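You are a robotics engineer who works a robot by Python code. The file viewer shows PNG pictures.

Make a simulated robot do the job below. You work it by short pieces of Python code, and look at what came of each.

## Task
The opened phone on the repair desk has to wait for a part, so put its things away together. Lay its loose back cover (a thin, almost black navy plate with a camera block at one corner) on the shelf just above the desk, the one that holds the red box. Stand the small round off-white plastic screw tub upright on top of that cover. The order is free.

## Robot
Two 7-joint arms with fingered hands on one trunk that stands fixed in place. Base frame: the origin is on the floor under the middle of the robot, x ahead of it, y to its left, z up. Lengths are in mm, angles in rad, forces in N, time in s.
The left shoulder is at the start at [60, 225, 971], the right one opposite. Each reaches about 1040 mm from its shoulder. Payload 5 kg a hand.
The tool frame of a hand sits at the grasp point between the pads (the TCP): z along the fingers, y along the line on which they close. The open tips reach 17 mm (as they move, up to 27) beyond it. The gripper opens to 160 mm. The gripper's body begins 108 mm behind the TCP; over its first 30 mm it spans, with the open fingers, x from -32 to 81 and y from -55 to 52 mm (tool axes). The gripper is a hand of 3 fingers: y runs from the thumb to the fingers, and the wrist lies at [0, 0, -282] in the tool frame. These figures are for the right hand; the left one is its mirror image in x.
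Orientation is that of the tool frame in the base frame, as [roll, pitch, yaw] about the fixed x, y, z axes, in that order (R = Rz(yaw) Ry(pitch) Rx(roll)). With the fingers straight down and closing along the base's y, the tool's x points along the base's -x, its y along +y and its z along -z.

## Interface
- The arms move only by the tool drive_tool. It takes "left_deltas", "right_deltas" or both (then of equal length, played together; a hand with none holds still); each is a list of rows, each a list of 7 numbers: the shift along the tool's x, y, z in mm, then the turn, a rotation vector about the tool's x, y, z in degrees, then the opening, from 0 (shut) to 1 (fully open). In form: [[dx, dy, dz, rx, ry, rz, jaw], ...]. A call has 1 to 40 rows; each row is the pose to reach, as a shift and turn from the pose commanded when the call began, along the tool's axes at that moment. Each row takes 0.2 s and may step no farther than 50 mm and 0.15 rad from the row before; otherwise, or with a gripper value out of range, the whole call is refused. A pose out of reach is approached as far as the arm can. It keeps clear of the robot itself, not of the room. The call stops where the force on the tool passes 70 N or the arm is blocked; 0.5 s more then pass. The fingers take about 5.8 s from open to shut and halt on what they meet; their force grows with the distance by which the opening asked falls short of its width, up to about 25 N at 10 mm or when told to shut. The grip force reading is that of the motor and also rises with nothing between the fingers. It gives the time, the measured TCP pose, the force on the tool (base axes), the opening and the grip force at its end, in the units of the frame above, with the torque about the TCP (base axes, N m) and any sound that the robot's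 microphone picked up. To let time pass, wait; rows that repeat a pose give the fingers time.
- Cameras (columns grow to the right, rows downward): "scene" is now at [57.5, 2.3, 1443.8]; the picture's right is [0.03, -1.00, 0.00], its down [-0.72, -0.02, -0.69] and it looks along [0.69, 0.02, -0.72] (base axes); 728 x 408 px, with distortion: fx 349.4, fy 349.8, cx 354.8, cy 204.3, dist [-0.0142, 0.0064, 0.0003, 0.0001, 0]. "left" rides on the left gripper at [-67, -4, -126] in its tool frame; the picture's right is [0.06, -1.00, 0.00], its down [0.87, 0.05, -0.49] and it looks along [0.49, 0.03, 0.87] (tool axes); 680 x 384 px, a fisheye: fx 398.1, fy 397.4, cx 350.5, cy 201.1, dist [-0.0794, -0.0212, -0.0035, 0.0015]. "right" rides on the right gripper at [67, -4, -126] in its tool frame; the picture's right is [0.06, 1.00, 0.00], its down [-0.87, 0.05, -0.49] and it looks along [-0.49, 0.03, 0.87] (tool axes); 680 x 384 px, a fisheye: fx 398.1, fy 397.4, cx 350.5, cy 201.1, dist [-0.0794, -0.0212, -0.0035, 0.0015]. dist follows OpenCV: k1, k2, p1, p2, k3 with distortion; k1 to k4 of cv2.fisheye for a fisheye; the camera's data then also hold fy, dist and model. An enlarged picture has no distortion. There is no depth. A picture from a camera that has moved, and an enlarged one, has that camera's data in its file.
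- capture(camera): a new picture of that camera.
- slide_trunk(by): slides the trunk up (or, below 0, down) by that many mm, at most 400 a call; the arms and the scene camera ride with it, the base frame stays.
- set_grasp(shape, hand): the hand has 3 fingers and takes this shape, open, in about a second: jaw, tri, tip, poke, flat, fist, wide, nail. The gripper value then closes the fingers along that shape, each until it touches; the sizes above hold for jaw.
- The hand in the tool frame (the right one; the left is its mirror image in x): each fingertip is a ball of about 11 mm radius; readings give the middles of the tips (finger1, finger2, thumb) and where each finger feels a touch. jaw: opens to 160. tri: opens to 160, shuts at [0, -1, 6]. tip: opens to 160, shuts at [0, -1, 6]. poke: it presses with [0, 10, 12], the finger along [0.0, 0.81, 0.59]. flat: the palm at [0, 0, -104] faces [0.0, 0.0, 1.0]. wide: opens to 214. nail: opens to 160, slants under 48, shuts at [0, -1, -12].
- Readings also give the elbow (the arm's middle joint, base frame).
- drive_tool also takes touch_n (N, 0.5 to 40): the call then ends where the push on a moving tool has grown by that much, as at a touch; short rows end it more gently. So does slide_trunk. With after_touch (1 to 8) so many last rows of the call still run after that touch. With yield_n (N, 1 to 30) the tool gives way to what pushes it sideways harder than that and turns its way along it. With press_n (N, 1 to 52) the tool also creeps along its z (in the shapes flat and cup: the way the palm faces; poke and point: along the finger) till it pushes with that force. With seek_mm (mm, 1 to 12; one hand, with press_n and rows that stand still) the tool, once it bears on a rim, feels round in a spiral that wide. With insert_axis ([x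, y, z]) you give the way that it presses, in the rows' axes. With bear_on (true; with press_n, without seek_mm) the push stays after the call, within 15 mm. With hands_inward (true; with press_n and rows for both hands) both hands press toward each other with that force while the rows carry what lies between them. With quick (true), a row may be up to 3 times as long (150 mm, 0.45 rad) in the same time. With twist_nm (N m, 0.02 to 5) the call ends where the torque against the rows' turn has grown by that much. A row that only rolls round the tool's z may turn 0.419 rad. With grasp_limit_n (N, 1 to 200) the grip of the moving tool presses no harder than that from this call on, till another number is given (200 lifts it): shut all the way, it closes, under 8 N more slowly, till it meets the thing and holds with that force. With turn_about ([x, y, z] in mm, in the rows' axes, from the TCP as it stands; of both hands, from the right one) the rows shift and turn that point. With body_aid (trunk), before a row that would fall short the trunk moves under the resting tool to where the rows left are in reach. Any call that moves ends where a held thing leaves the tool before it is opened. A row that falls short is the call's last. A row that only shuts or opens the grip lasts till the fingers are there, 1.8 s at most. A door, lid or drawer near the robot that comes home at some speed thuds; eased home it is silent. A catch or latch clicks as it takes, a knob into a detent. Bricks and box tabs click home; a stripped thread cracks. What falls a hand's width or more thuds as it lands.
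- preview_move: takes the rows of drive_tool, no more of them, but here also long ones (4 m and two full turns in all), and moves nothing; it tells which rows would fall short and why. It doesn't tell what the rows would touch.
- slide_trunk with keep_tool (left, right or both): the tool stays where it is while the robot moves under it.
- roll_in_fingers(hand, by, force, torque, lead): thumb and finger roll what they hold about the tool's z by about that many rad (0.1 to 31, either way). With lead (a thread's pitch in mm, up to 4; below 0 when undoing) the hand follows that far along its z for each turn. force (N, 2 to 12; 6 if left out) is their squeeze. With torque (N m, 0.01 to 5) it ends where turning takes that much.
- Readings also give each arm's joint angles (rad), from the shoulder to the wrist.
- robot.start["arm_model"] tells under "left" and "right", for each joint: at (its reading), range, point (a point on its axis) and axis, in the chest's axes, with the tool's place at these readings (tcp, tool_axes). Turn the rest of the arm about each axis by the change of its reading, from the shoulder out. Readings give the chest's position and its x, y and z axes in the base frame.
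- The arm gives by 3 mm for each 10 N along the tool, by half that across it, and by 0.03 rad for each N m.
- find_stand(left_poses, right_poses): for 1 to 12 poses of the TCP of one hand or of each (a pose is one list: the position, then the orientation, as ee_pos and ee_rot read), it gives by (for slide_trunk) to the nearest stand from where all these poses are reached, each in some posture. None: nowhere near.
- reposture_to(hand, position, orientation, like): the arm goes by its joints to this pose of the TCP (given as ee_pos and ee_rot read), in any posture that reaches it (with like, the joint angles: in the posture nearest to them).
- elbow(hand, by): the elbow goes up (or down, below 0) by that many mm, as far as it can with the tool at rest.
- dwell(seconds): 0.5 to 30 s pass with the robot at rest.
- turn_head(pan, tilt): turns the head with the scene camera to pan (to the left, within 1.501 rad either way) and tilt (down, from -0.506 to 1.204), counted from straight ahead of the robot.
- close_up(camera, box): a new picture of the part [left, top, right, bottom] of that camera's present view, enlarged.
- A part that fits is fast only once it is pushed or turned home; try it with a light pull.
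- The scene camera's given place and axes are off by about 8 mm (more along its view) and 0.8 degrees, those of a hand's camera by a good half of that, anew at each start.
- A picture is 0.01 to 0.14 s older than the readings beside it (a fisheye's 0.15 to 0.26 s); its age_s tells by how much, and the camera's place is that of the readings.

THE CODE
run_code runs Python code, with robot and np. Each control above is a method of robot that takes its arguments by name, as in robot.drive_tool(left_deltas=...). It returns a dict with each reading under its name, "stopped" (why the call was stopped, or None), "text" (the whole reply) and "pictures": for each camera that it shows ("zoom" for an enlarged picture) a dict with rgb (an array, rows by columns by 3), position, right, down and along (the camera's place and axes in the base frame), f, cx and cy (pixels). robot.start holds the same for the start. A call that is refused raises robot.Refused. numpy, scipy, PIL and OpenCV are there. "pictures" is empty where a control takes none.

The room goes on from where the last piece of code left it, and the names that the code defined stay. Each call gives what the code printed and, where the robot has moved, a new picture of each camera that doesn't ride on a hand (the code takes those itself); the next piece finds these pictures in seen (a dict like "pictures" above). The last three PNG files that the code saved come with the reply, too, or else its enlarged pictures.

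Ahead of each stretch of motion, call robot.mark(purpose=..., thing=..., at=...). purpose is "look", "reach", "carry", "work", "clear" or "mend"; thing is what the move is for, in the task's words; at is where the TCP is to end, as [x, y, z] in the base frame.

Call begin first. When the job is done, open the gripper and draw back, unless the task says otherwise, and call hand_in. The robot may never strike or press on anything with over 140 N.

Request:
begin()

```text
The code runs in /workdir/runs/start0.
t: 0.0
left_ee_pos: [447.6, 289.1, 1143.9]
left_ee_rot: [-3.141, 0.0, -3.141]
left_wrist_force: [0.1, -0.5, 0.3]
left_moment: [0.03, -0.02, -0.01]
left_grip_width: 159.8
left_finger_force: 0.1
left_shape: jaw
left_fingertips: [[-14.3, 91.0, 6.0], [14.9, 90.5, 6.2], [0.0, -92.1, 5.0]]
left_joint angles: [-0.176, 0.019, 0.068, 1.524, -1.044, 2.072, 1.091]
left_elbow: [106.5, 355.5, 1352.2]
right_ee_pos: [495.0, -195.8, 1184.9]
right_ee_rot: [-3.14, 0.0, 3.141]
right_wrist_force: [-0.4, 0.2, 0.0]
right_moment: [0.01, -0.02, -0.03]
right_grip_width: 159.9
right_finger_force: 0.1
right_shape: jaw
right_fingertips: [[14.8, 89.8, 7.1], [-15.4, 90.1, 6.9], [0.1, -91.6, 4.6]]
right_joint angles: [-0.361, 0.229, 0.086, 1.246, -1.169, 2.276, -2.009]
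right_elbow: [182.2, -311.0, 1348.1]
trunk travel left (down, up): [-359.0, 231.0]
chest position: [0.5, 1.2, 971.9]
chest axes: [[1.0, -0.0002, -0.0001], [0.0002, 1.0, 0.0], [0.0001, 0.0, 1.0]]
head pan, tilt: [0.026, 0.81]
at 0 s; pictures: scene
```

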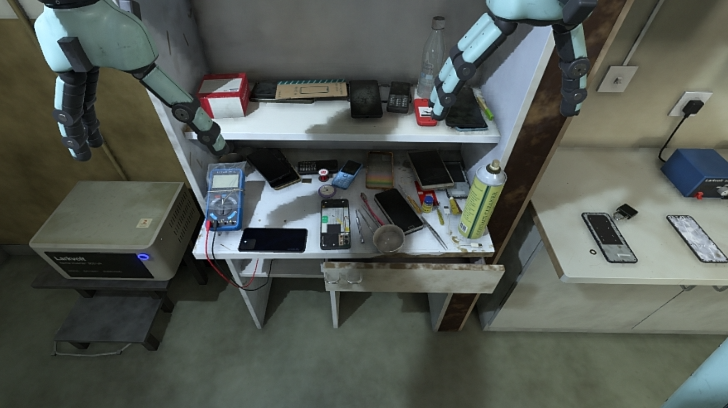

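```python
from PIL import Image
import cv2, json
print(robot.start.keys())
for k,v in robot.start['pictures'].items():
    print(k,{a:b for a,b in v.items() if a!='rgb'})
def sv(p,n):
    Image.fromarray(p['rgb']).save(n)
r=robot.close_up(camera='scene',box=[180,130,520,300]); z1=r['pictures']['zoom']; sv(z1,'z1.png'); print({a:b for a,b in z1.items() if a!='rgb'}, z1['rgb'].shape)
r=robot.close_up(camera='scene',box=[180,20,520,170]); z2=r['pictures']['zoom']; sv(z2,'z2.png')
r=robot.close_up(camera='scene',box=[220,200,420,280]); z3=r['pictures']['zoom']; sv(z3,'z3.png')
print(robot.start['arm_model'])
```

```text
dict_keys(['stopped', 'text', 't', 'left_ee_pos', 'left_ee_rot', 'left_wrist_force', 'left_moment', 'left_grip_width', 'left_finger_force', 'left_shape', 'left_fingertips', 'left_joint angles', 'left_elbow', 'right_ee_pos', 'right_ee_rot', 'right_wrist_force', 'right_moment', 'right_grip_width', 'right_finger_force', 'right_shape', 'right_fingertips', 'right_joint angles', 'right_elbow', 'trunk travel left (down, up)', 'chest position', 'chest axes', 'head pan, tilt', 'pictures', 'arm_model'])
scene {'position': array([  57.5,    2.3, 1443.8]), 'right': array([ 0.0266, -0.9996,  0.    ]), 'down': array([-0.7239, -0.0193, -0.6897]), 'along': array([ 0.6894,  0.0183, -0.7241]), 'f': 349.4, 'cx': 354.8, 'cy': 204.3, 'fy': 349.8, 'dist': array([-0.0142,  0.0064,  0.0003,  0.0001,  0.    ]), 'model': 'radial', 'age_s': 0.134}
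right {'position': array([ 427.5, -200.5, 1310.3]), 'right': array([-0.0605,  0.9982,  0.0014]), 'down': array([0.8697, 0.052 , 0.4909]), 'along': array([ 0.4899,  0.031 , -0.8712]), 'f': 398.1, 'cx': 350.5, 'cy': 201.1, 'fy': 397.4, 'dist': array([-0.0794, -0.0212, -0.0035,  0.0015]), 'model': 'fisheye', 'age_s': 0.203}
left {'position': array([ 512.9,  285.4, 1270.5]), 'right': array([-6.24e-02, -9.98e-01, -9.00e-04]), 'down': array([-0.8696,  0.0541,  0.4908]), 'along': array([-0.4898,  0.0314, -0.8712]), 'f': 398.1, 'cx': 350.5, 'cy': 201.1, 'fy': 397.4, 'dist': array([-0.0794, -0.0212, -0.0035,  0.0015]), 'model': 'fisheye', 'age_s': 0.222}
{'position': array([  57.5,    2.3, 1443.8]), 'right': array([ 0.0266, -0.9996,  0.    ]), 'down': array([-0.7239, -0.0193, -0.6897]), 'along': array([ 0.6894,  0.0183, -0.7241]), 'f': 745.2, 'cx': 374.3, 'cy': 181.4, 'age_s': 0.134} (409, 728, 3)
{'left': {'at': [-0.17663, 0.0185, 0.06807, 1.52385, -1.04336, 2.07136, 1.09048], 'range': [[-2.25147, 2.25147], [-1.46608, 2.05949], [-2.56563, 2.56563], [0.03491, 2.56563], [-2.86234, 2.86234], [-2.86234, 2.86234], [-3.00197, 3.00197]], 'point': [[60.0, 166.2, -160.3], [59.9, 224.8, 0.1], [62.1, 265.7, 113.4], [105.0, 352.2, 380.4], [213.6, 341.2, 429.2], [446.6, 288.9, 455.6], [446.6, 288.9, 385.6]], 'axis': [[-0.0001, 0.3429, 0.9394], [0.1758, 0.9248, -0.3375], [-0.0181, -0.3398, -0.9403], [0.2423, 0.911, -0.3338], [-0.9698, 0.2177, -0.1099], [-0.4, 0.768, 0.5001], [-0.0001, 0.0, 1.0]], 'slides': [False, False, False, False, False, False, False], 'tcp': [446.6, 288.9, 173.9], 'tool_axes': [[-1.0, 0.0003, -0.0001], [0.0003, 1.0, 0.0], [0.0001, 0.0, -1.0]]}, 'right': {'at': [-0.36041, 0.22934, 0.08552, 1.24617, -1.16937, 2.27626, -2.00852], 'range': [[-2.25147, 2.25147], [-1.46608, 2.05949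], [-2.56563, 2.56563], [0.03491, 2.56563], [-2.86234, 2.86234], [-2.86234, 2.86234], [-3.00197, 3.00197]], 'point': [[60.0, -166.3, -160.3], [59.9, -224.8, 0.1], [85.6, -256.0, 113.6], [179.5, -310.3, 375.9], [278.2, -284.2, 438.2], [494.4, -196.0, 494.9], [494.4, -196.0, 424.9]], 'axis': [[0.0001, 0.3429, -0.9394], [-0.3527, 0.879, 0.3209], [0.2127, -0.2586, 0.9423], [-0.4293, 0.8416, 0.3279], [0.8998, 0.367, 0.2361], [0.3672, 0.7843, -0.5001], [0.0001, 0.0001, -1.0]], 'slides': [False, False, False, False, False, False, False], 'tcp': [494.4, -196.0, 213.2], 'tool_axes': [[-1.0, 0.0002, -0.0001], [0.0002, 1.0, 0.0001], [0.0001, 0.0001, -1.0]]}}
at 0 s; pictures: z1.png, z2.png, z3.png
```

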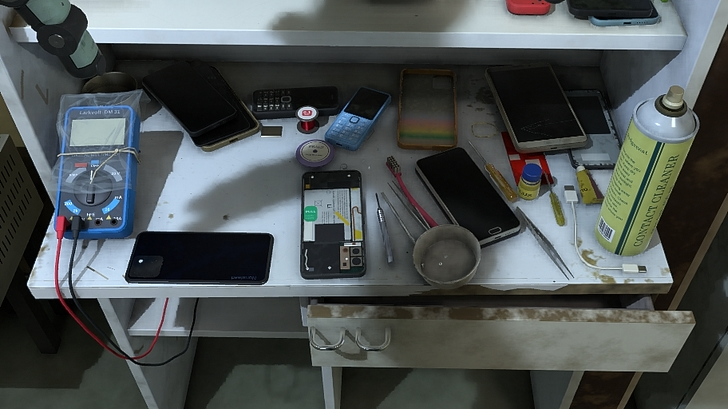

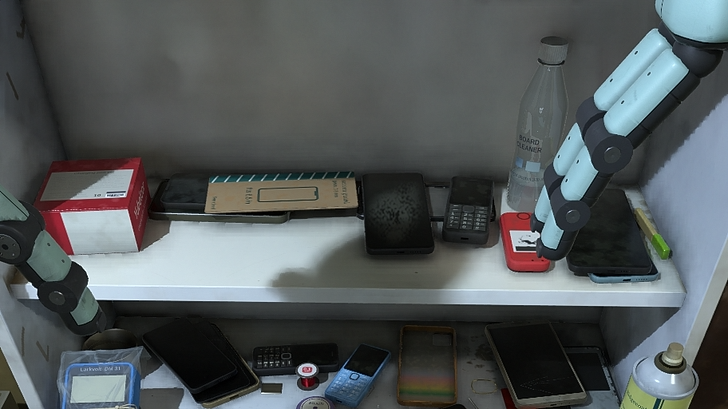

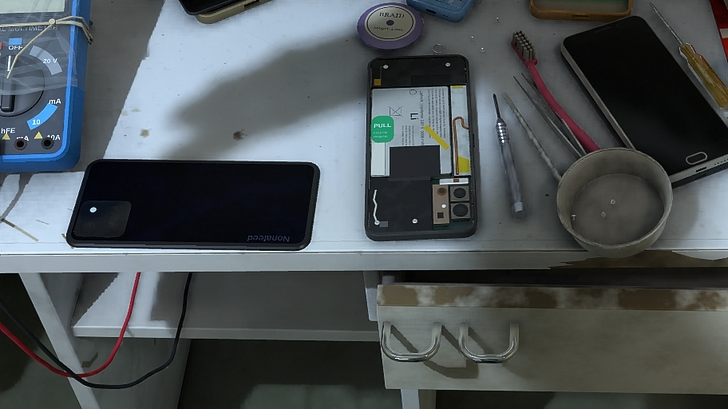

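```python
L0=robot.capture(camera='left')['pictures']['left']; R0=robot.capture(camera='right')['pictures']['right']; S0=robot.capture(camera='scene')['pictures']['scene']
def sv2(p,n,s=2):
    im=Image.fromarray(p['rgb']); im.resize((im.width*s,im.height*s),Image.LANCZOS).save(n)
sv2(L0,'l.png'); sv2(R0,'r.png'); sv2(S0,'s.png')
```

```text
at 0 s; pictures: l.png, r.png, s.png
```

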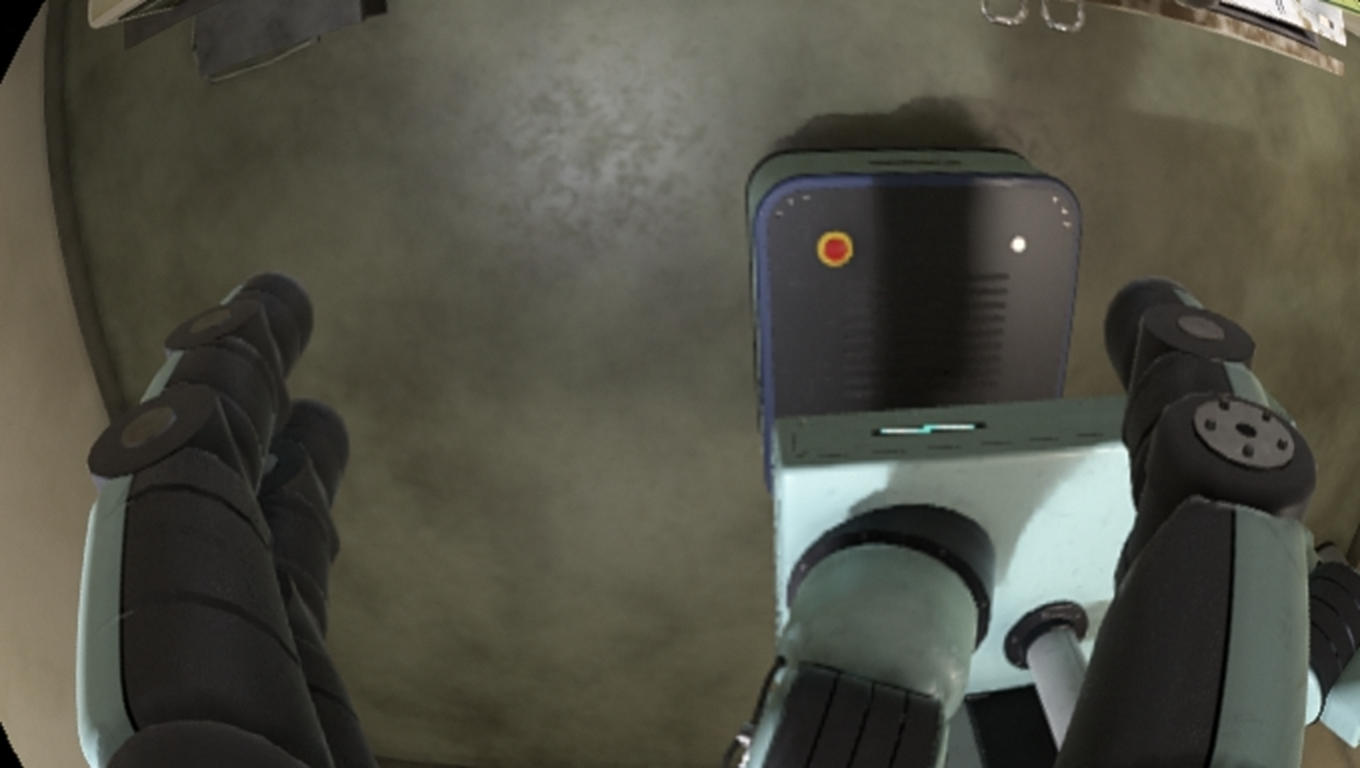

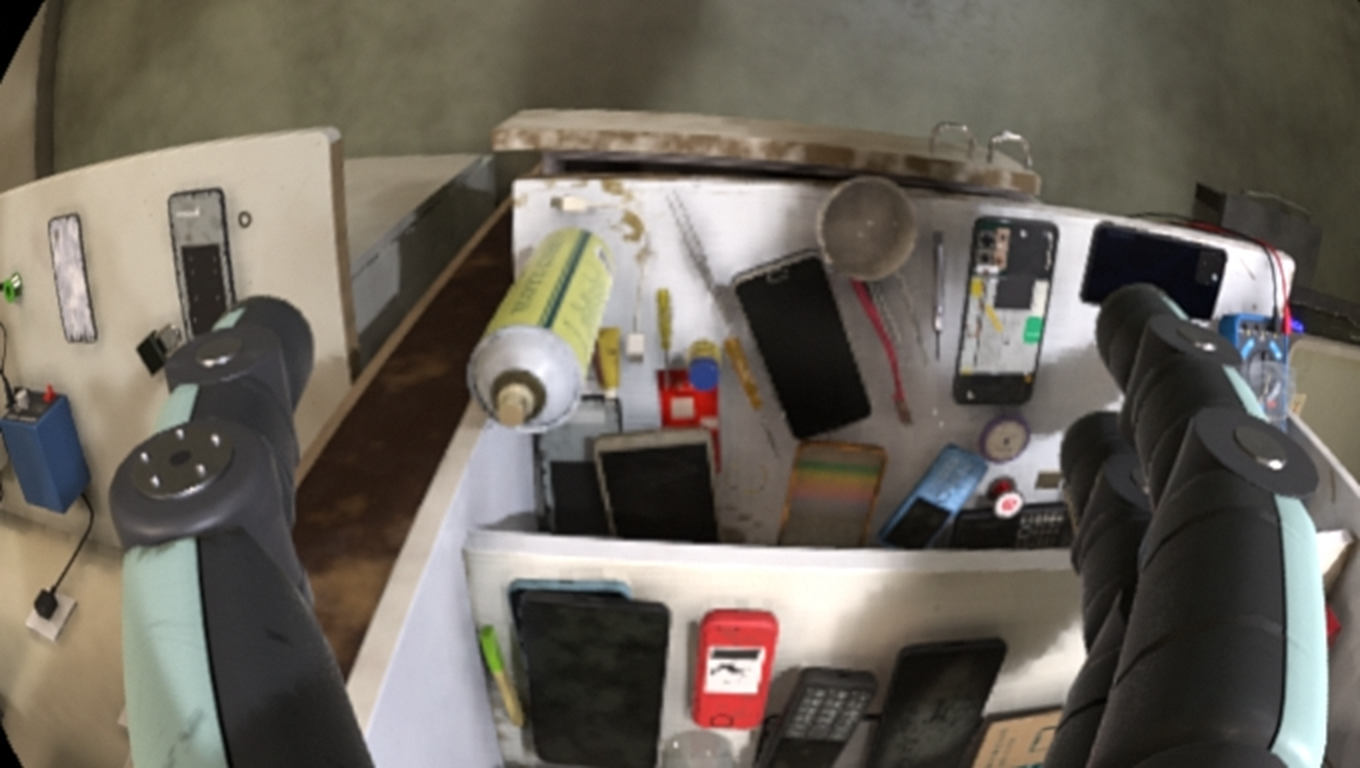

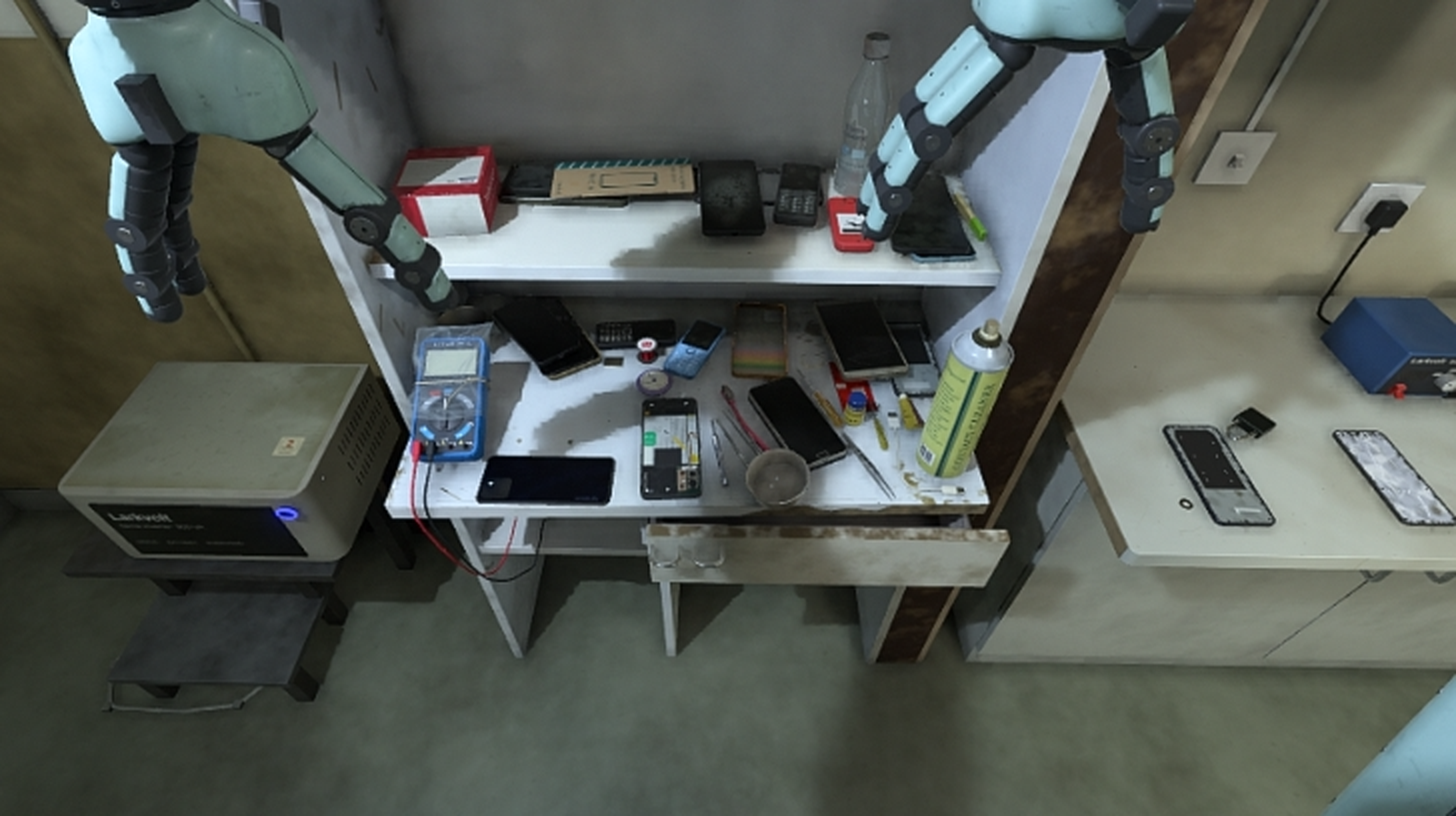

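```python
from scipy.spatial.transform import Rotation as Rot
def ray(p,u,v):
    f=p['f']; fy=p.get('fy',f)
    if 'dist' in p and p.get('dist') is not None:
        K=np.array([[f,0,p['cx']],[0,fy,p['cy']],[0,0,1.]])
        pt=np.array([[[u,v]]],float)
        if p['model']=='fisheye': x,y=cv2.fisheye.undistortPoints(pt,K,np.array(p['dist'],float))[0,0]
        else: x,y=cv2.undistortPoints(pt,K,np.array(p['dist'],float))[0,0]
    else: x=(u-p['cx'])/f; y=(v-p['cy'])/fy
    d=np.array(p['right'])*x+np.array(p['down'])*y+np.array(p['along'])
    return np.array(p['position'],float), d/np.linalg.norm(d)
def onz(p,u,v,z):
    o,d=ray(p,u,v); return o+d*(z-o[2])/d[2]
def proj(p,P):
    P=np.atleast_2d(np.array(P,float))-p['position']
    c=np.stack([P@p['right'],P@p['down'],P@p['along']],1)
    f=p['f']; fy=p.get('fy',f)
    K=np.array([[f,0,p['cx']],[0,fy,p['cy']],[0,0,1.]])
    if p.get('dist') is not None:
        if p['model']=='fisheye': return cv2.fisheye.projectPoints(c[None],np.zeros(3),np.zeros(3),K,np.array(p['dist'],float))[0][0]
        return cv2.projectPoints(c,np.zeros(3),np.zeros(3),K,np.array(p['dist'],float))[0][:,0]
    return np.stack([c[:,0]/c[:,2]*f+p['cx'],c[:,1]/c[:,2]*fy+p['cy']],1)
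def tri(*obs):
    A=np.zeros((3,3));b=np.zeros(3);rs=[]
    for p,u,v in obs:
        o,d=ray(p,u,v); M=np.eye(3)-np.outer(d,d); A+=M;b+=M@o; rs.append((o,M))
    X=np.linalg.solve(A,b)
    return X.round(1),[round(float(np.linalg.norm(M@(X-o))),1) for o,M in rs]
np.set_printoptions(suppress=True,precision=3,linewidth=160)
def cu(cam,box,n):
    p=robot.close_up(camera=cam,box=box)['pictures']['zoom']; sv(p,n); return p
ra=cu('right',[380,70,660,228],'ra.png')
rb=cu('right',[220,40,500,198],'rb.png')
rc=cu('right',[220,226,500,384],'rc.png')
```

```text
at 0 s; pictures: ra.png, rb.png, rc.png
```

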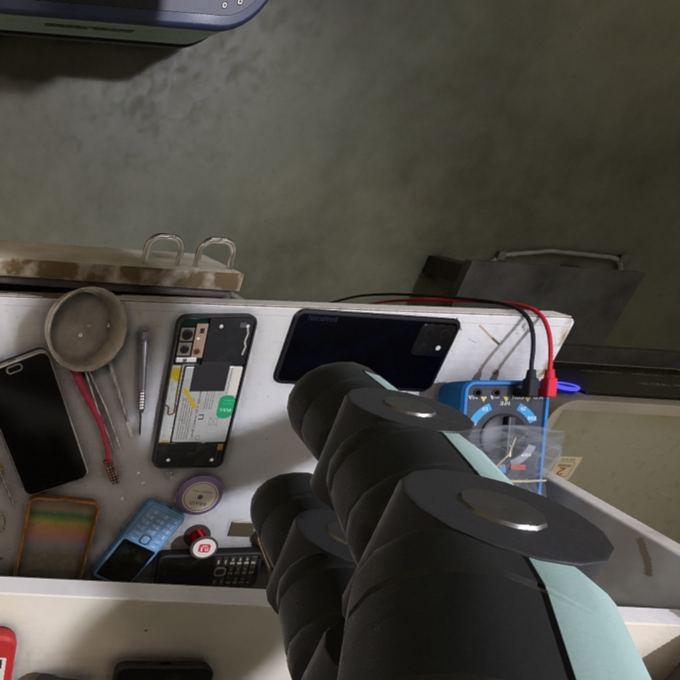

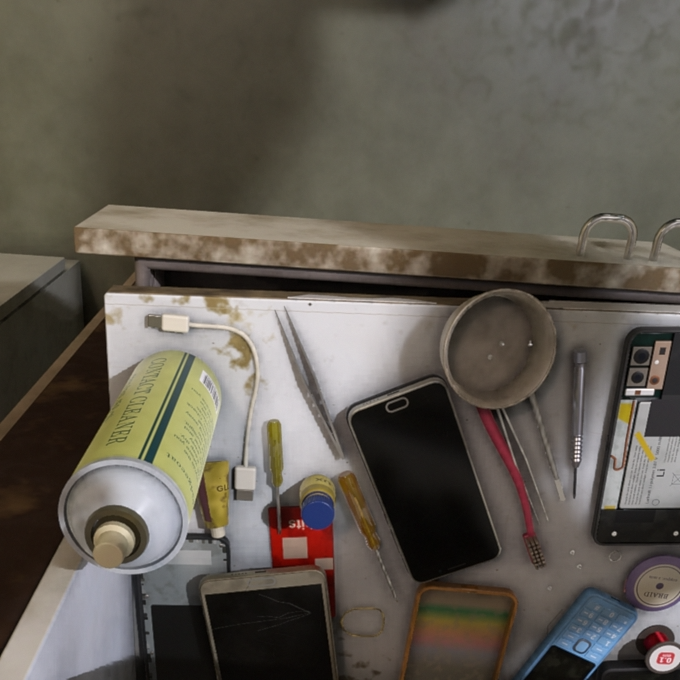

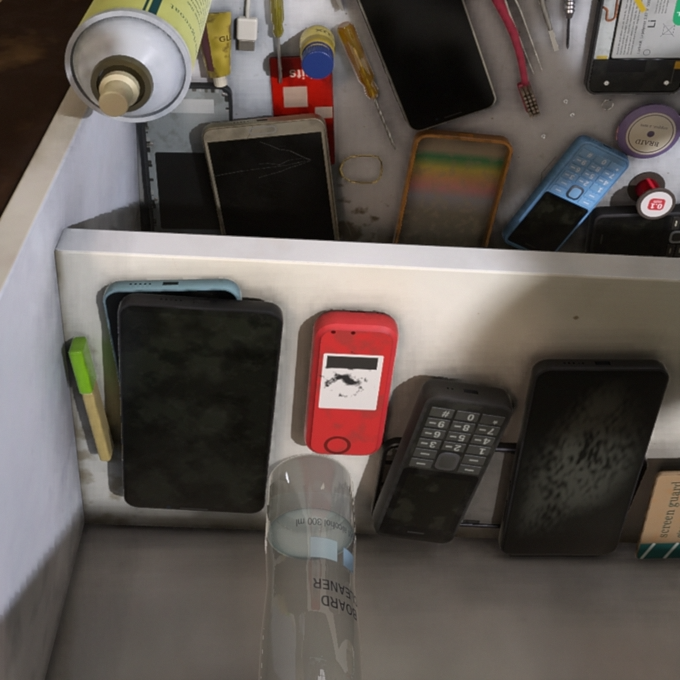

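```python
print('desk FR corner',tri((z1,672,282),(rb,105,293)))
print('desk FL corner',tri((z1,27,286),(ra,574,317)))
print('cover flash',tri((z3,93,209),(ra,437,348)))
print('screw in tub',tri((z3,612,202),(rb,503,343)))
print('screw in tub2',tri((z3,573,217),(rb,530,343)))
print('PULL',tri((z3,382,129),(ra,227,407)))
print('phone screw',tri((z3,385,66),(ra,208,461)))
print('phone screw',tri((z3,448,64),(ra,168,461)))
print('tub rim ctr',tri((z3,614.5,198),(rb,498.5,348)))
print('usb',tri((z1,631,268),(rb,175,323)))
print('tweezer tip',tri((z1,574,278),(rb,276,309)))
print('shelf FR top',tri((z2,685,292),(rc,57,250)))
print('shelf FR bot',tri((z2,682,307),(rc,65,229)))
print('shelf spot',tri((z2,385,278),(rc,576,317)))
print('can tip',tri((z1,677,91),(rb,108,553)))
print('green',tri((z2,666,255),(rc,77,340)))
print('spool',tri((z1,307,113),(ra,204,548)))
a=cu('scene',[230,215,320,265],'a.png')
b=cu('scene',[355,215,425,260],'b.png')
c=cu('scene',[230,70,400,150],'c.png')
```

```text
desk FR corner (array([ 565.5, -324.7,  753.1]), [2.9, 2.9])
desk FL corner (array([552.7, 416.3, 733.1]), [3.0, 3.0])
cover flash (array([589.6, 291.8, 738.3]), [2.7, 2.7])
screw in tub (array([577. , -66.3, 775.3]), [2.8, 2.8])
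screw in tub2 (array([583. , -41.8, 750.1]), [2.9, 2.9])
PULL (array([660.9,  96. , 747.8]), [2.4, 2.4])
phone screw (array([730.4,  99.2, 739.6]), [4.0, 4.0])
phone screw (array([728.2,  51.1, 746.8]), [2.9, 2.9])
tub rim ctr (array([580.8, -68.3, 774.7]), [3.0, 3.0])
usb (array([ 581. , -279.8,  757.2]), [2.1, 2.1])
tweezer tip (array([ 569.6, -214.1,  750.9]), [2.1, 2.1])
shelf FR top (array([ 719.5, -312.8,  979.2]), [4.0, 4.0])
shelf FR bot (array([ 721.5, -315.1,  959. ]), [2.8, 2.8])
shelf spot (array([824. ,   5. , 911.9]), [9.3, 9.3])
can tip (array([ 626.7, -279.1,  979.9]), [2.7, 2.7])
green (array([ 779. , -305.6,  985.2]), [4.6, 4.6])
spool (array([833. , 114.3, 759.8]), [3.4, 3.4])
at 0 s; pictures: a.png, b.png, c.png
```

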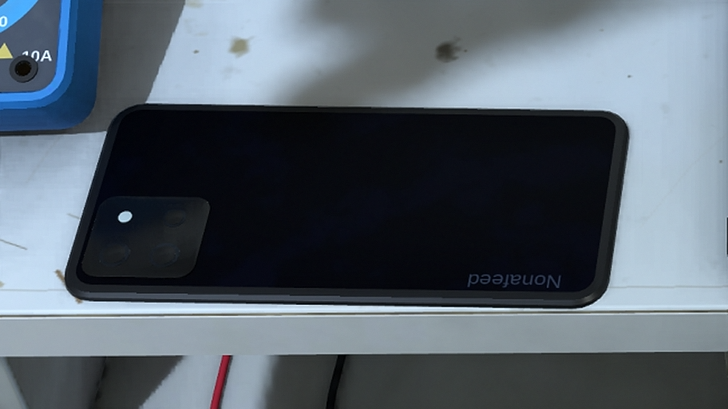

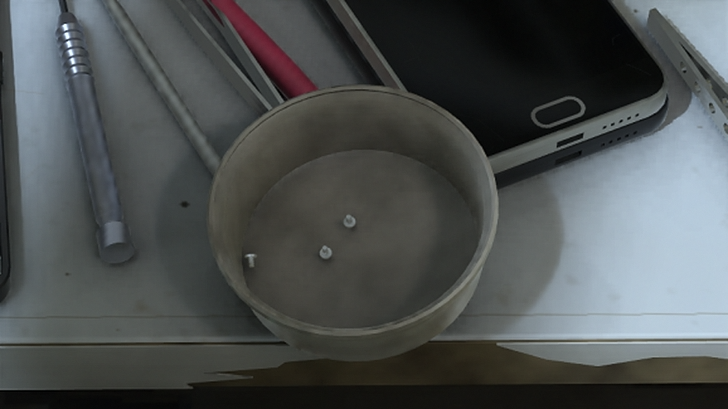

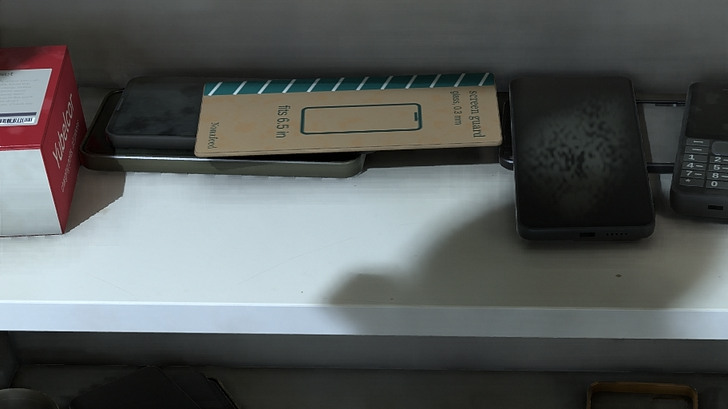

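```python
zd=748
for n,(u,v) in dict(FL=(62,297),FR=(603,305),BR=(631,112),BL=(117,103),edgeL=(0,314),edgeR=(728,311),edgeLb=(0,356)).items(): print('cover',n,onz(a,u,v,zd))
for n,(u,v) in dict(L=(208,215),R=(498,205),F=(352,335),B=(355,85)).items(): print('tub rim',n,onz(b,u,v,zd+30))
for n,(u,v) in dict(F=(358,360),Bin=(362,150),e0=(0,343),e1=(728,341),ph=(497,185),ph2=(670,125),sd=(117,262)).items(): print('tub bot',n,onz(b,u,v,zd))
zs=977
for n,(u,v) in dict(e0=(0,303),e1=(728,310),box=(63,234),box2=(85,168),tray=(110,172),tray2=(350,177),ph=(520,240),ph2=(650,240),wall=(100,88),spot=(618,275)).items(): print('shelf',n,onz(c,u,v,zs))
print(tri((c,618,275),(rc,576,317)))
print(tri((b,349,220),(rb,490,358)),tri((b,325,252),(rb,503,343)),tri((b,251,260),(rb,530,343)))
print('shelf L',onz(z2,8,285,zs), onz(z2,685,292,zs))
print('mm',onz(z1,130,238,zd),onz(z1,60,238,zd))
print('phone',onz(z3,365,238,zd),onz(z3,478,236,zd))
d=cu('scene',[100,0,420,160],'d.png')
e=cu('right',[535,100,620,165],'e.png')
f_=cu('right',[395,78,470,150],'f.png')
```

```text
cover FL [553.613 301.461 748.   ]
cover FR [555.019 137.716 748.   ]
cover BR [630.381 138.241 748.   ]
cover BL [629.725 303.48  748.   ]
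cover edgeL [546.905 318.475 748.   ]
cover edgeR [553.822  99.848 748.   ]
cover edgeLb [531.831 314.327 748.   ]
tub rim L [578.484 -27.242 778.   ]
tub rim R [ 583.891 -104.298  778.   ]
tub rim F [540.568 -63.82  778.   ]
tub rim B [624.697 -68.023 778.   ]
tub bot F [554.226 -68.069 748.   ]
tub bot Bin [626.271 -72.184 748.   ]
tub bot e0 [557.21   27.436 748.   ]
tub bot e1 [ 563.046 -167.322  748.   ]
tub bot ph [ 614.69  -109.331  748.   ]
tub bot ph2 [ 637.738 -159.988  748.   ]
tub bot sd [585.06   -3.559 748.   ]
shelf e0 [719.805 306.897 977.   ]
shelf e1 [723.78  -83.328 977.   ]
shelf box [787.463 289.526 977.   ]
shelf box2 [859.329 293.909 977.   ]
shelf tray [855.154 277.861 977.   ]
shelf tray2 [853.288 133.513 977.   ]
shelf ph [788.221  29.91  977.   ]
shelf ph2 [790.175 -43.514 977.   ]
shelf wall [958.398 307.511 977.   ]
shelf spot [754.999 -25.024 977.   ]
(array([764.3, -27.2, 966.9]), [3.7, 3.7])
(array([592.9, -68.6, 756. ]), [2.6, 2.6]) (array([582.3, -61.7, 755.5]), [2.4, 2.4]) (array([582.8, -42. , 750.3]), [2.7, 2.7])
shelf L [718.924 414.767 977.   ] [ 725.426 -311.219  977.   ]
mm [618.181 311.034 748.   ] [615.942 395.174 748.   ]
phone [565.491 100.765 748.   ] [569.178  24.654 748.   ]
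at 0 s; pictures: d.png, e.png, f.png
```

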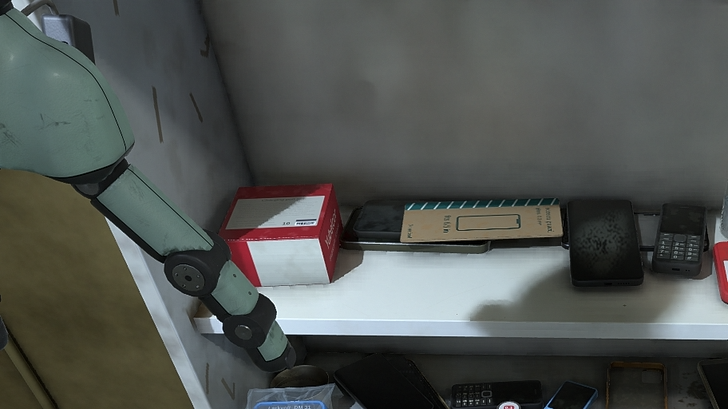

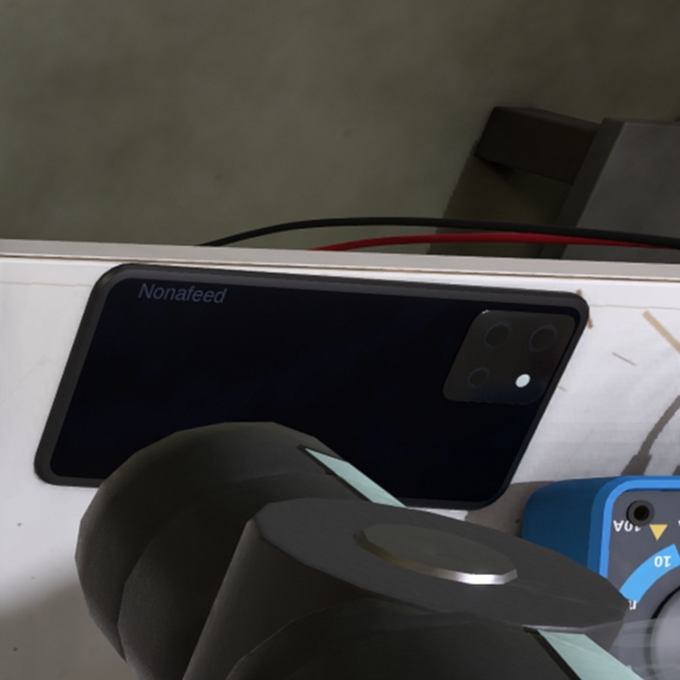

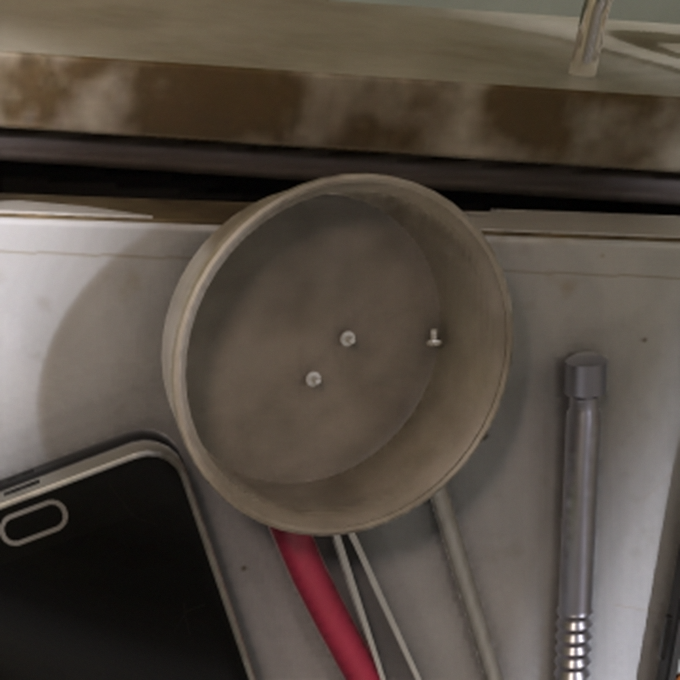

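```python
AM=robot.start['arm_model']
st=dict(robot.start)
def fk(h,q,chest=None):
    m=AM[h]; R=np.eye(3); t=np.zeros(3); pts=[]
    ch=np.array(st['chest position'] if chest is None else chest)
    for i in range(7):
        p=np.array(m['point'][i]); ax=np.array(m['axis'][i]); ax=ax/np.linalg.norm(ax)
        pts.append(R@p+t+ch)
        Ri=Rot.from_rotvec(ax*(q[i]-m['at'][i])).as_matrix()
        t=t+R@(p-Ri@p); R=R@Ri
    return R@np.array(m['tcp'])+t+ch, R@np.array(m['tool_axes']).T, np.array(pts)
def pose(h):
    return np.array(st[h+'_ee_pos'],float), Rot.from_euler('xyz',st[h+'_ee_rot']).as_matrix()
def Rside(tilt,yaw):
    # fingers on top, thumb below; tilt down from horizontal, yaw to the left (deg)
    B=np.array([[0,0,1],[1,0,0],[0,1,0.]])
    return Rot.from_euler('z',yaw,degrees=True).as_matrix()@Rot.from_euler('y',tilt,degrees=True).as_matrix()@B
def row(P0,R0,P,R,j):
    return [*map(float,R0.T@(np.array(P)-P0)),*map(float,Rot.from_matrix(R0.T@R).as_rotvec(degrees=True)),float(j)]
P0,R0_=pose('left')
for yaw in (0,-15,-30):
    rows=[row(P0,R0_,[540,220,800],Rside(40,yaw),.5),row(P0,R0_,[560,220,730],Rside(40,yaw),.5),row(P0,R0_,[530,220,748],Rside(0,yaw),.5),row(P0,R0_,[560,200,990],Rside(0,yaw),.5),row(P0,R0_,[700,160,980],Rside(0,yaw),.5)]
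    print(yaw,robot.preview_move(left_deltas=rows)['text'])
g=cu('scene',[185,235,345,325],'g.png')
h_=cu('left',[300,0,560,60],'h.png')
```

```text
0 left hand would fall short: row 1, 2, 3, 4, 5 (row 1: joint 4 at its end (1 is at the shoulder); short by 66.0 mm and 0.314 rad; another posture of the arm reaches the last pose; with body_aid the robot looks for a place from which the rows are in reach)
left fingertips at the last pose, as now bent (base frame): [[705.0, 145.0, 1072.0], [705.0, 175.0, 1072.0], [704.0, 160.0, 889.0]]
-15 left hand would fall short: row 1, 2, 3, 4, 5 (row 1: joint 4 at its end (1 is at the shoulder); short by 69.0 mm and 0.384 rad; another posture of the arm reaches the last pose; with body_aid the robot looks for a place from which the rows are in reach)
left fingertips at the last pose, as now bent (base frame): [[701.0, 144.0, 1072.0], [709.0, 173.0, 1072.0], [704.0, 158.0, 889.0]]
-30 left hand would fall short: row 4 (row 4: joint 4 at its end (1 is at the shoulder); short by 135.0 mm and 0.0 rad; another posture of the arm reaches the last pose; with body_aid the robot looks for a place from which the rows are in reach)
left fingertips at the last pose, as now bent (base frame): [[697.0, 144.0, 1072.0], [712.0, 170.0, 1072.0], [703.0, 157.0, 889.0]]
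at 0 s; pictures: scene, g.png, h.png
```

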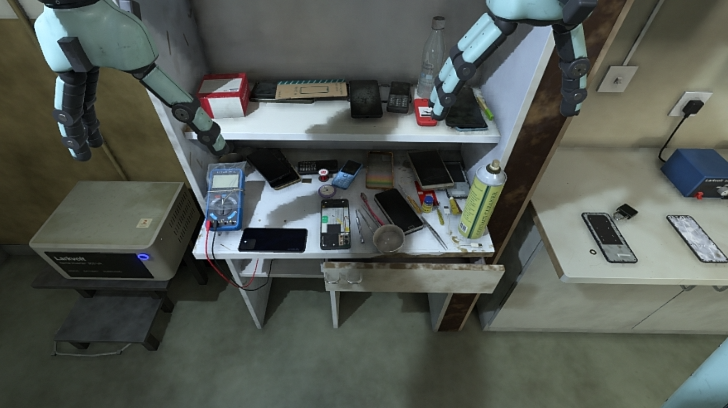

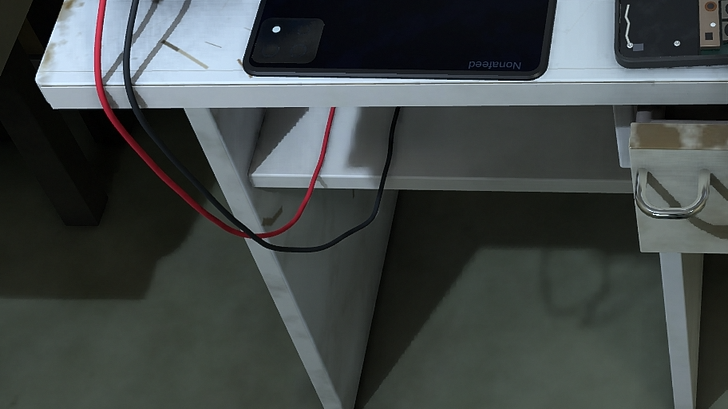

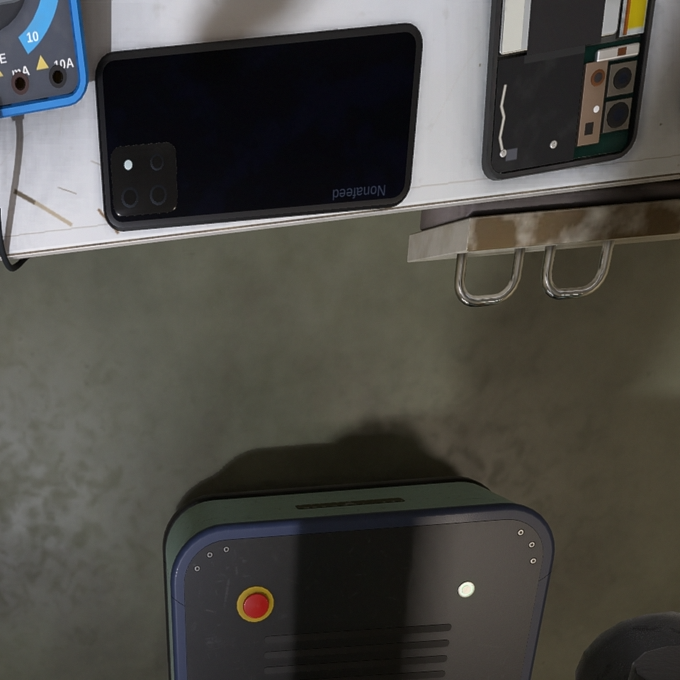

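```python
print('flash',tri((a,125,216),(e,523,380),(h_,128,165)), tri((a,125,216),(h_,128,165)), tri((e,523,380),(h_,128,165)))
print('screw',tri((z3,414,221),(h_,553,145)))
print('10A',tri((a,23,68),(h_,58,76)))
print('drawer corner',tri((g,631,124),(h_,410,233)))
for zz in (745,750):
  for n,(u,v) in dict(FL=(106,232),FR=(409,204),BR=(424,22),BL=(95,53),e0=(0,257),e1=(680,176)).items(): print(zz,n,onz(h_,u,v,zz))
q=np.array(st['left_joint angles']); 
for q4 in (0.035,0.3,0.6,1.5,2.3,2.566):
    q[3]=q4; P,R,pts=fk('left',q); print(q4,np.linalg.norm(pts[5]-pts[1]))
for yaw in (-15,-20,-25,-30):
  for path in ([([560,220,730],40),([530,220,748],0),([540,220,790],0),([630,220,960],0),([650,200,1005],0),([700,160,1000],0),([700,160,980],0),([770,160,960],15)],):
    rows=[row(P0,R0_,p,Rside(t,yaw),.5) for p,t in path]
    print(yaw,robot.preview_move(left_deltas=rows)['text'])
```

```text
flash (array([579.8, 279.3, 755.2]), [7.3, 4.5, 4.5]) (array([574.3, 279.1, 765.4]), [4.6, 4.6]) (array([580.3, 274.8, 756.1]), [2.2, 2.2])
screw (array([569.5,  64.7, 766.7]), [3.3, 3.3])
10A (array([604.9, 310. , 797.4]), [4.8, 4.8])
drawer corner (array([547.6, 101.6, 706.9]), [10.3, 10.3])
745 FL [550.694 288.557 745.   ]
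745 FR [553.086 124.54  745.   ]
745 BR [627.464 125.791 745.   ]
745 BL [625.936 288.942 745.   ]
745 e0 [542.799 348.015 745.   ]
745 e1 [556.473 -17.847 745.   ]
750 FL [550.334 288.527 750.   ]
750 FR [552.703 126.07  750.   ]
750 BR [626.374 127.31  750.   ]
750 BL [624.861 288.908 750.   ]
750 e0 [542.514 347.419 750.   ]
750 e1 [556.059 -14.961 750.   ]
0.035 756.2905438881394
0.3 758.2307422025984
0.6 744.4587200175991
1.5 606.4073675067709
2.3 382.02928057209215
2.566 292.64371629371453
-15 left hand would fall short: row 1, 2, 3, 4, 5, 6, 7, 8 (row 1: joint 4 at its end (1 is at the shoulder); short by 83.0 mm and 0.367 rad; another posture of the arm reaches the last pose; with body_aid the robot looks for a place from which the rows are in reach)
left fingertips at the last pose, as now bent (base frame): [[793.0, 137.0, 1047.0], [801.0, 166.0, 1048.0], [751.0, 165.0, 871.0]]
-20 left hand would fall short: row 2, 3, 4, 5, 6, 7, 8 (row 2: joint 4, 5 at its end (1 is at the shoulder); short by 31.0 mm and 0.768 rad; another posture of the arm reaches the last pose; with body_aid the robot looks for a place from which the rows are in reach)
left fingertips at the last pose, as now bent (base frame): [[791.0, 135.0, 1047.0], [802.0, 164.0, 1048.0], [751.0, 166.0, 871.0]]
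-25 every row is in reach
left fingertips at the last pose, as now bent (base frame): [[789.0, 134.0, 1047.0], [802.0, 161.0, 1048.0], [752.0, 168.0, 871.0]]
-30 every row is in reach
left fingertips at the last pose, as now bent (base frame): [[787.0, 132.0, 1047.0], [802.0, 158.0, 1048.0], [753.0, 169.0, 871.0]]
at 0 s; pictures: scene
```

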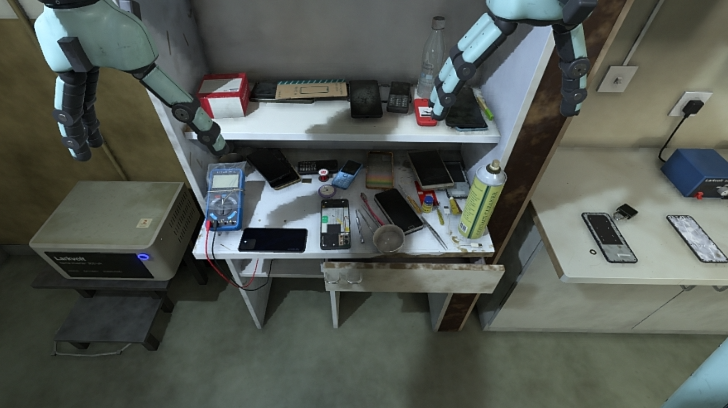

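```python
from scipy.optimize import least_squares
from scipy.spatial.transform import Slerp
def ik(h,P,R,q0,chest=None,w=3.):
    rg=np.array(AM[h]['range'])
    def res(q):
        p,r,_=fk(h,q,chest)
        mid=rg.mean(1); half=(rg[:,1]-rg[:,0])/2
        return np.r_[p-P,300*Rot.from_matrix(R.T@r).as_rotvec(),w*(q-q0),1.0*((q-mid)/half)**4]
    s=least_squares(res,np.clip(q0,rg[:,0]+1e-3,rg[:,1]-1e-3),bounds=(rg[:,0],rg[:,1]))
    return s.x,np.linalg.norm(s.fun[:6])
def sim(h,keys,dz=0,n=8):
    ch=np.array(st['chest position'])+[0,0,dz]
    q=np.array(st[h+'_joint angles']); P,R,_=fk(h,q,ch)
    for Pk,Rk in keys:
        sl=Slerp([0,1],Rot.from_matrix([R,Rk])); em=0
        for s in np.linspace(0,1,n+1)[1:]:
            q,er=ik(h,P+(np.array(Pk)-P)*s,sl(s).as_matrix(),q,ch); em=max(em,er)
        P,R=np.array(Pk,float),Rk
        pts=fk(h,q,ch)[2]
        print(Pk,q.round(2),'err',round(em,1),'elbow',pts[3].round(),'wrist',pts[5].round())
path=[([560,215,730],40),([530,215,748],0),([630,215,960],0),([700,160,980],0),([770,160,960],15)]
for dz,yaw in ((0,-30),(150,-15),(200,0)):
    print('left',dz,yaw); sim('left',[(p,Rside(t,yaw)) for p,t in path],dz)
for dz,yaw in ((0,15),(0,0)):
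    print('right',dz,yaw); sim('right',[(p,Rside(t,yaw)) for p,t in path],dz)
```

```text
left 0 -30
[560, 215, 730] [ 1.21  0.91  1.04  2.45 -2.86  0.62  1.23] err 0.4 elbow [ 207.  584. 1086.] wrist [373. 323. 911.]
[530, 215, 748] [ 1.89  1.88  1.15  2.42 -2.76  0.2   0.28] err 0.1 elbow [-24. 527. 717.] wrist [286. 356. 748.]
[630, 215, 960] [ 1.42  1.7   1.75  2.39 -2.61  0.71  0.4 ] err 0.0 elbow [159. 576. 797.] wrist [386. 356. 960.]
[700, 160, 980] [ 1.16  1.71  1.76  2.24 -2.75  0.81  0.44] err 0.0 elbow [256. 538. 806.] wrist [456. 301. 980.]
[770, 160, 960] [ 1.01  1.44  1.69  1.97 -2.46  0.85  0.38] err 0.0 elbow [305. 542. 916.] wrist [ 534.  296. 1033.]
left 150 -15
[560, 215, 730] [ 1.61  1.93  1.27  2.29 -2.86  1.16  0.11] err 42.9 elbow [ 85. 525. 852.] wrist [370. 322. 915.]
[530, 215, 748] [ 1.94  2.03  0.79  2.16 -1.32 -0.4  -1.18] err 42.4 elbow [-40. 469. 816.] wrist [258. 288. 747.]
[630, 215, 960] [ 1.4   1.58  1.13  2.41 -0.23 -0.96 -1.35] err 0.0 elbow [164. 585. 971.] wrist [358. 288. 960.]
[700, 160, 980] [ 1.13  1.56  1.17  2.26 -0.09 -1.09 -1.29] err 0.0 elbow [265. 548. 991.] wrist [428. 233. 980.]
[770, 160, 960] [ 0.93  1.34  1.16  2.07  0.33 -1.   -1.32] err 0.0 elbow [ 325.  529. 1095.] wrist [ 507.  230. 1033.]
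left 200 0
[560, 215, 730] [-0.63  1.47 -0.47  2.19 -2.86  1.16  3.  ] err 89.1 elbow [ 396.   18. 1254.] wrist [364. 104. 911.]
[530, 215, 748] [-0.73  2.06 -0.5   2.   -2.86  2.17  3.  ] err 91.3 elbow [ 324.  -49. 1040.] wrist [256. 142. 748.]
[630, 215, 960] [-0.87  1.54 -0.66  2.26 -2.86  1.86  3.  ] err 88.6 elbow [ 340.  -54. 1253.] wrist [356. 109. 938.]
[700, 160, 980] [-0.89  1.46 -0.72  2.11 -2.86  1.62  3.  ] err 85.8 elbow [ 335.  -46. 1288.] wrist [425.  79. 968.]
[770, 160, 960] [-0.78  1.25 -0.73  1.95 -2.86  1.06  3.  ] err 67.2 elbow [ 356.   18. 1352.] wrist [ 510.   82. 1038.]
right 0 15
[560, 215, 730] [-1.54  1.36 -0.83  1.97  0.14 -0.28  0.97] err 0.1 elbow [ 102.  130. 1162.] wrist [352. 159. 911.]
[530, 215, 748] [-1.99  1.99 -0.88  2.01  1.29 -0.71  0.9 ] err 0.0 elbow [-56. 158. 914.] wrist [258. 142. 748.]
[630, 215, 960] [-1.67  1.43 -1.08  2.01  0.84 -0.8   0.72] err 0.0 elbow [  54.  141. 1145.] wrist [358. 142. 960.]
[700, 160, 980] [-1.46  1.32 -1.08  1.98  0.66 -0.92  0.77] err 0.0 elbow [ 137.  112. 1183.] wrist [428.  87. 980.]
[770, 160, 960] [-1.26  1.17 -1.    1.73  0.29 -0.5   0.63] err 0.0 elbow [ 206.   60. 1220.] wrist [ 507.   90. 1033.]
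right 0 0
[560, 215, 730] [-1.02  1.14 -0.1   1.82 -1.98  0.92  2.25] err 0.2 elbow [ 262.   35. 1207.] wrist [344. 215. 911.]
[530, 215, 748] [-1.39  1.54 -0.32  1.82 -2.3   1.56  2.62] err 0.0 elbow [ 146.  155. 1083.] wrist [248. 215. 748.]
[630, 215, 960] [-1.31  1.12 -0.45  1.83 -2.35  1.3   2.38] err 0.0 elbow [ 175.   63. 1231.] wrist [348. 215. 960.]
[700, 160, 980] [-1.18  1.06 -0.52  1.83 -2.49  1.21  2.46] err 0.0 elbow [ 217.   31. 1243.] wrist [418. 160. 980.]
[770, 160, 960] [-1.    1.01 -0.42  1.59 -2.21  0.84  2.21] err 0.0 elbow [ 269.  -11. 1244.] wrist [ 498.  160. 1033.]
at 0 s; pictures: none, as the robot has not moved
```

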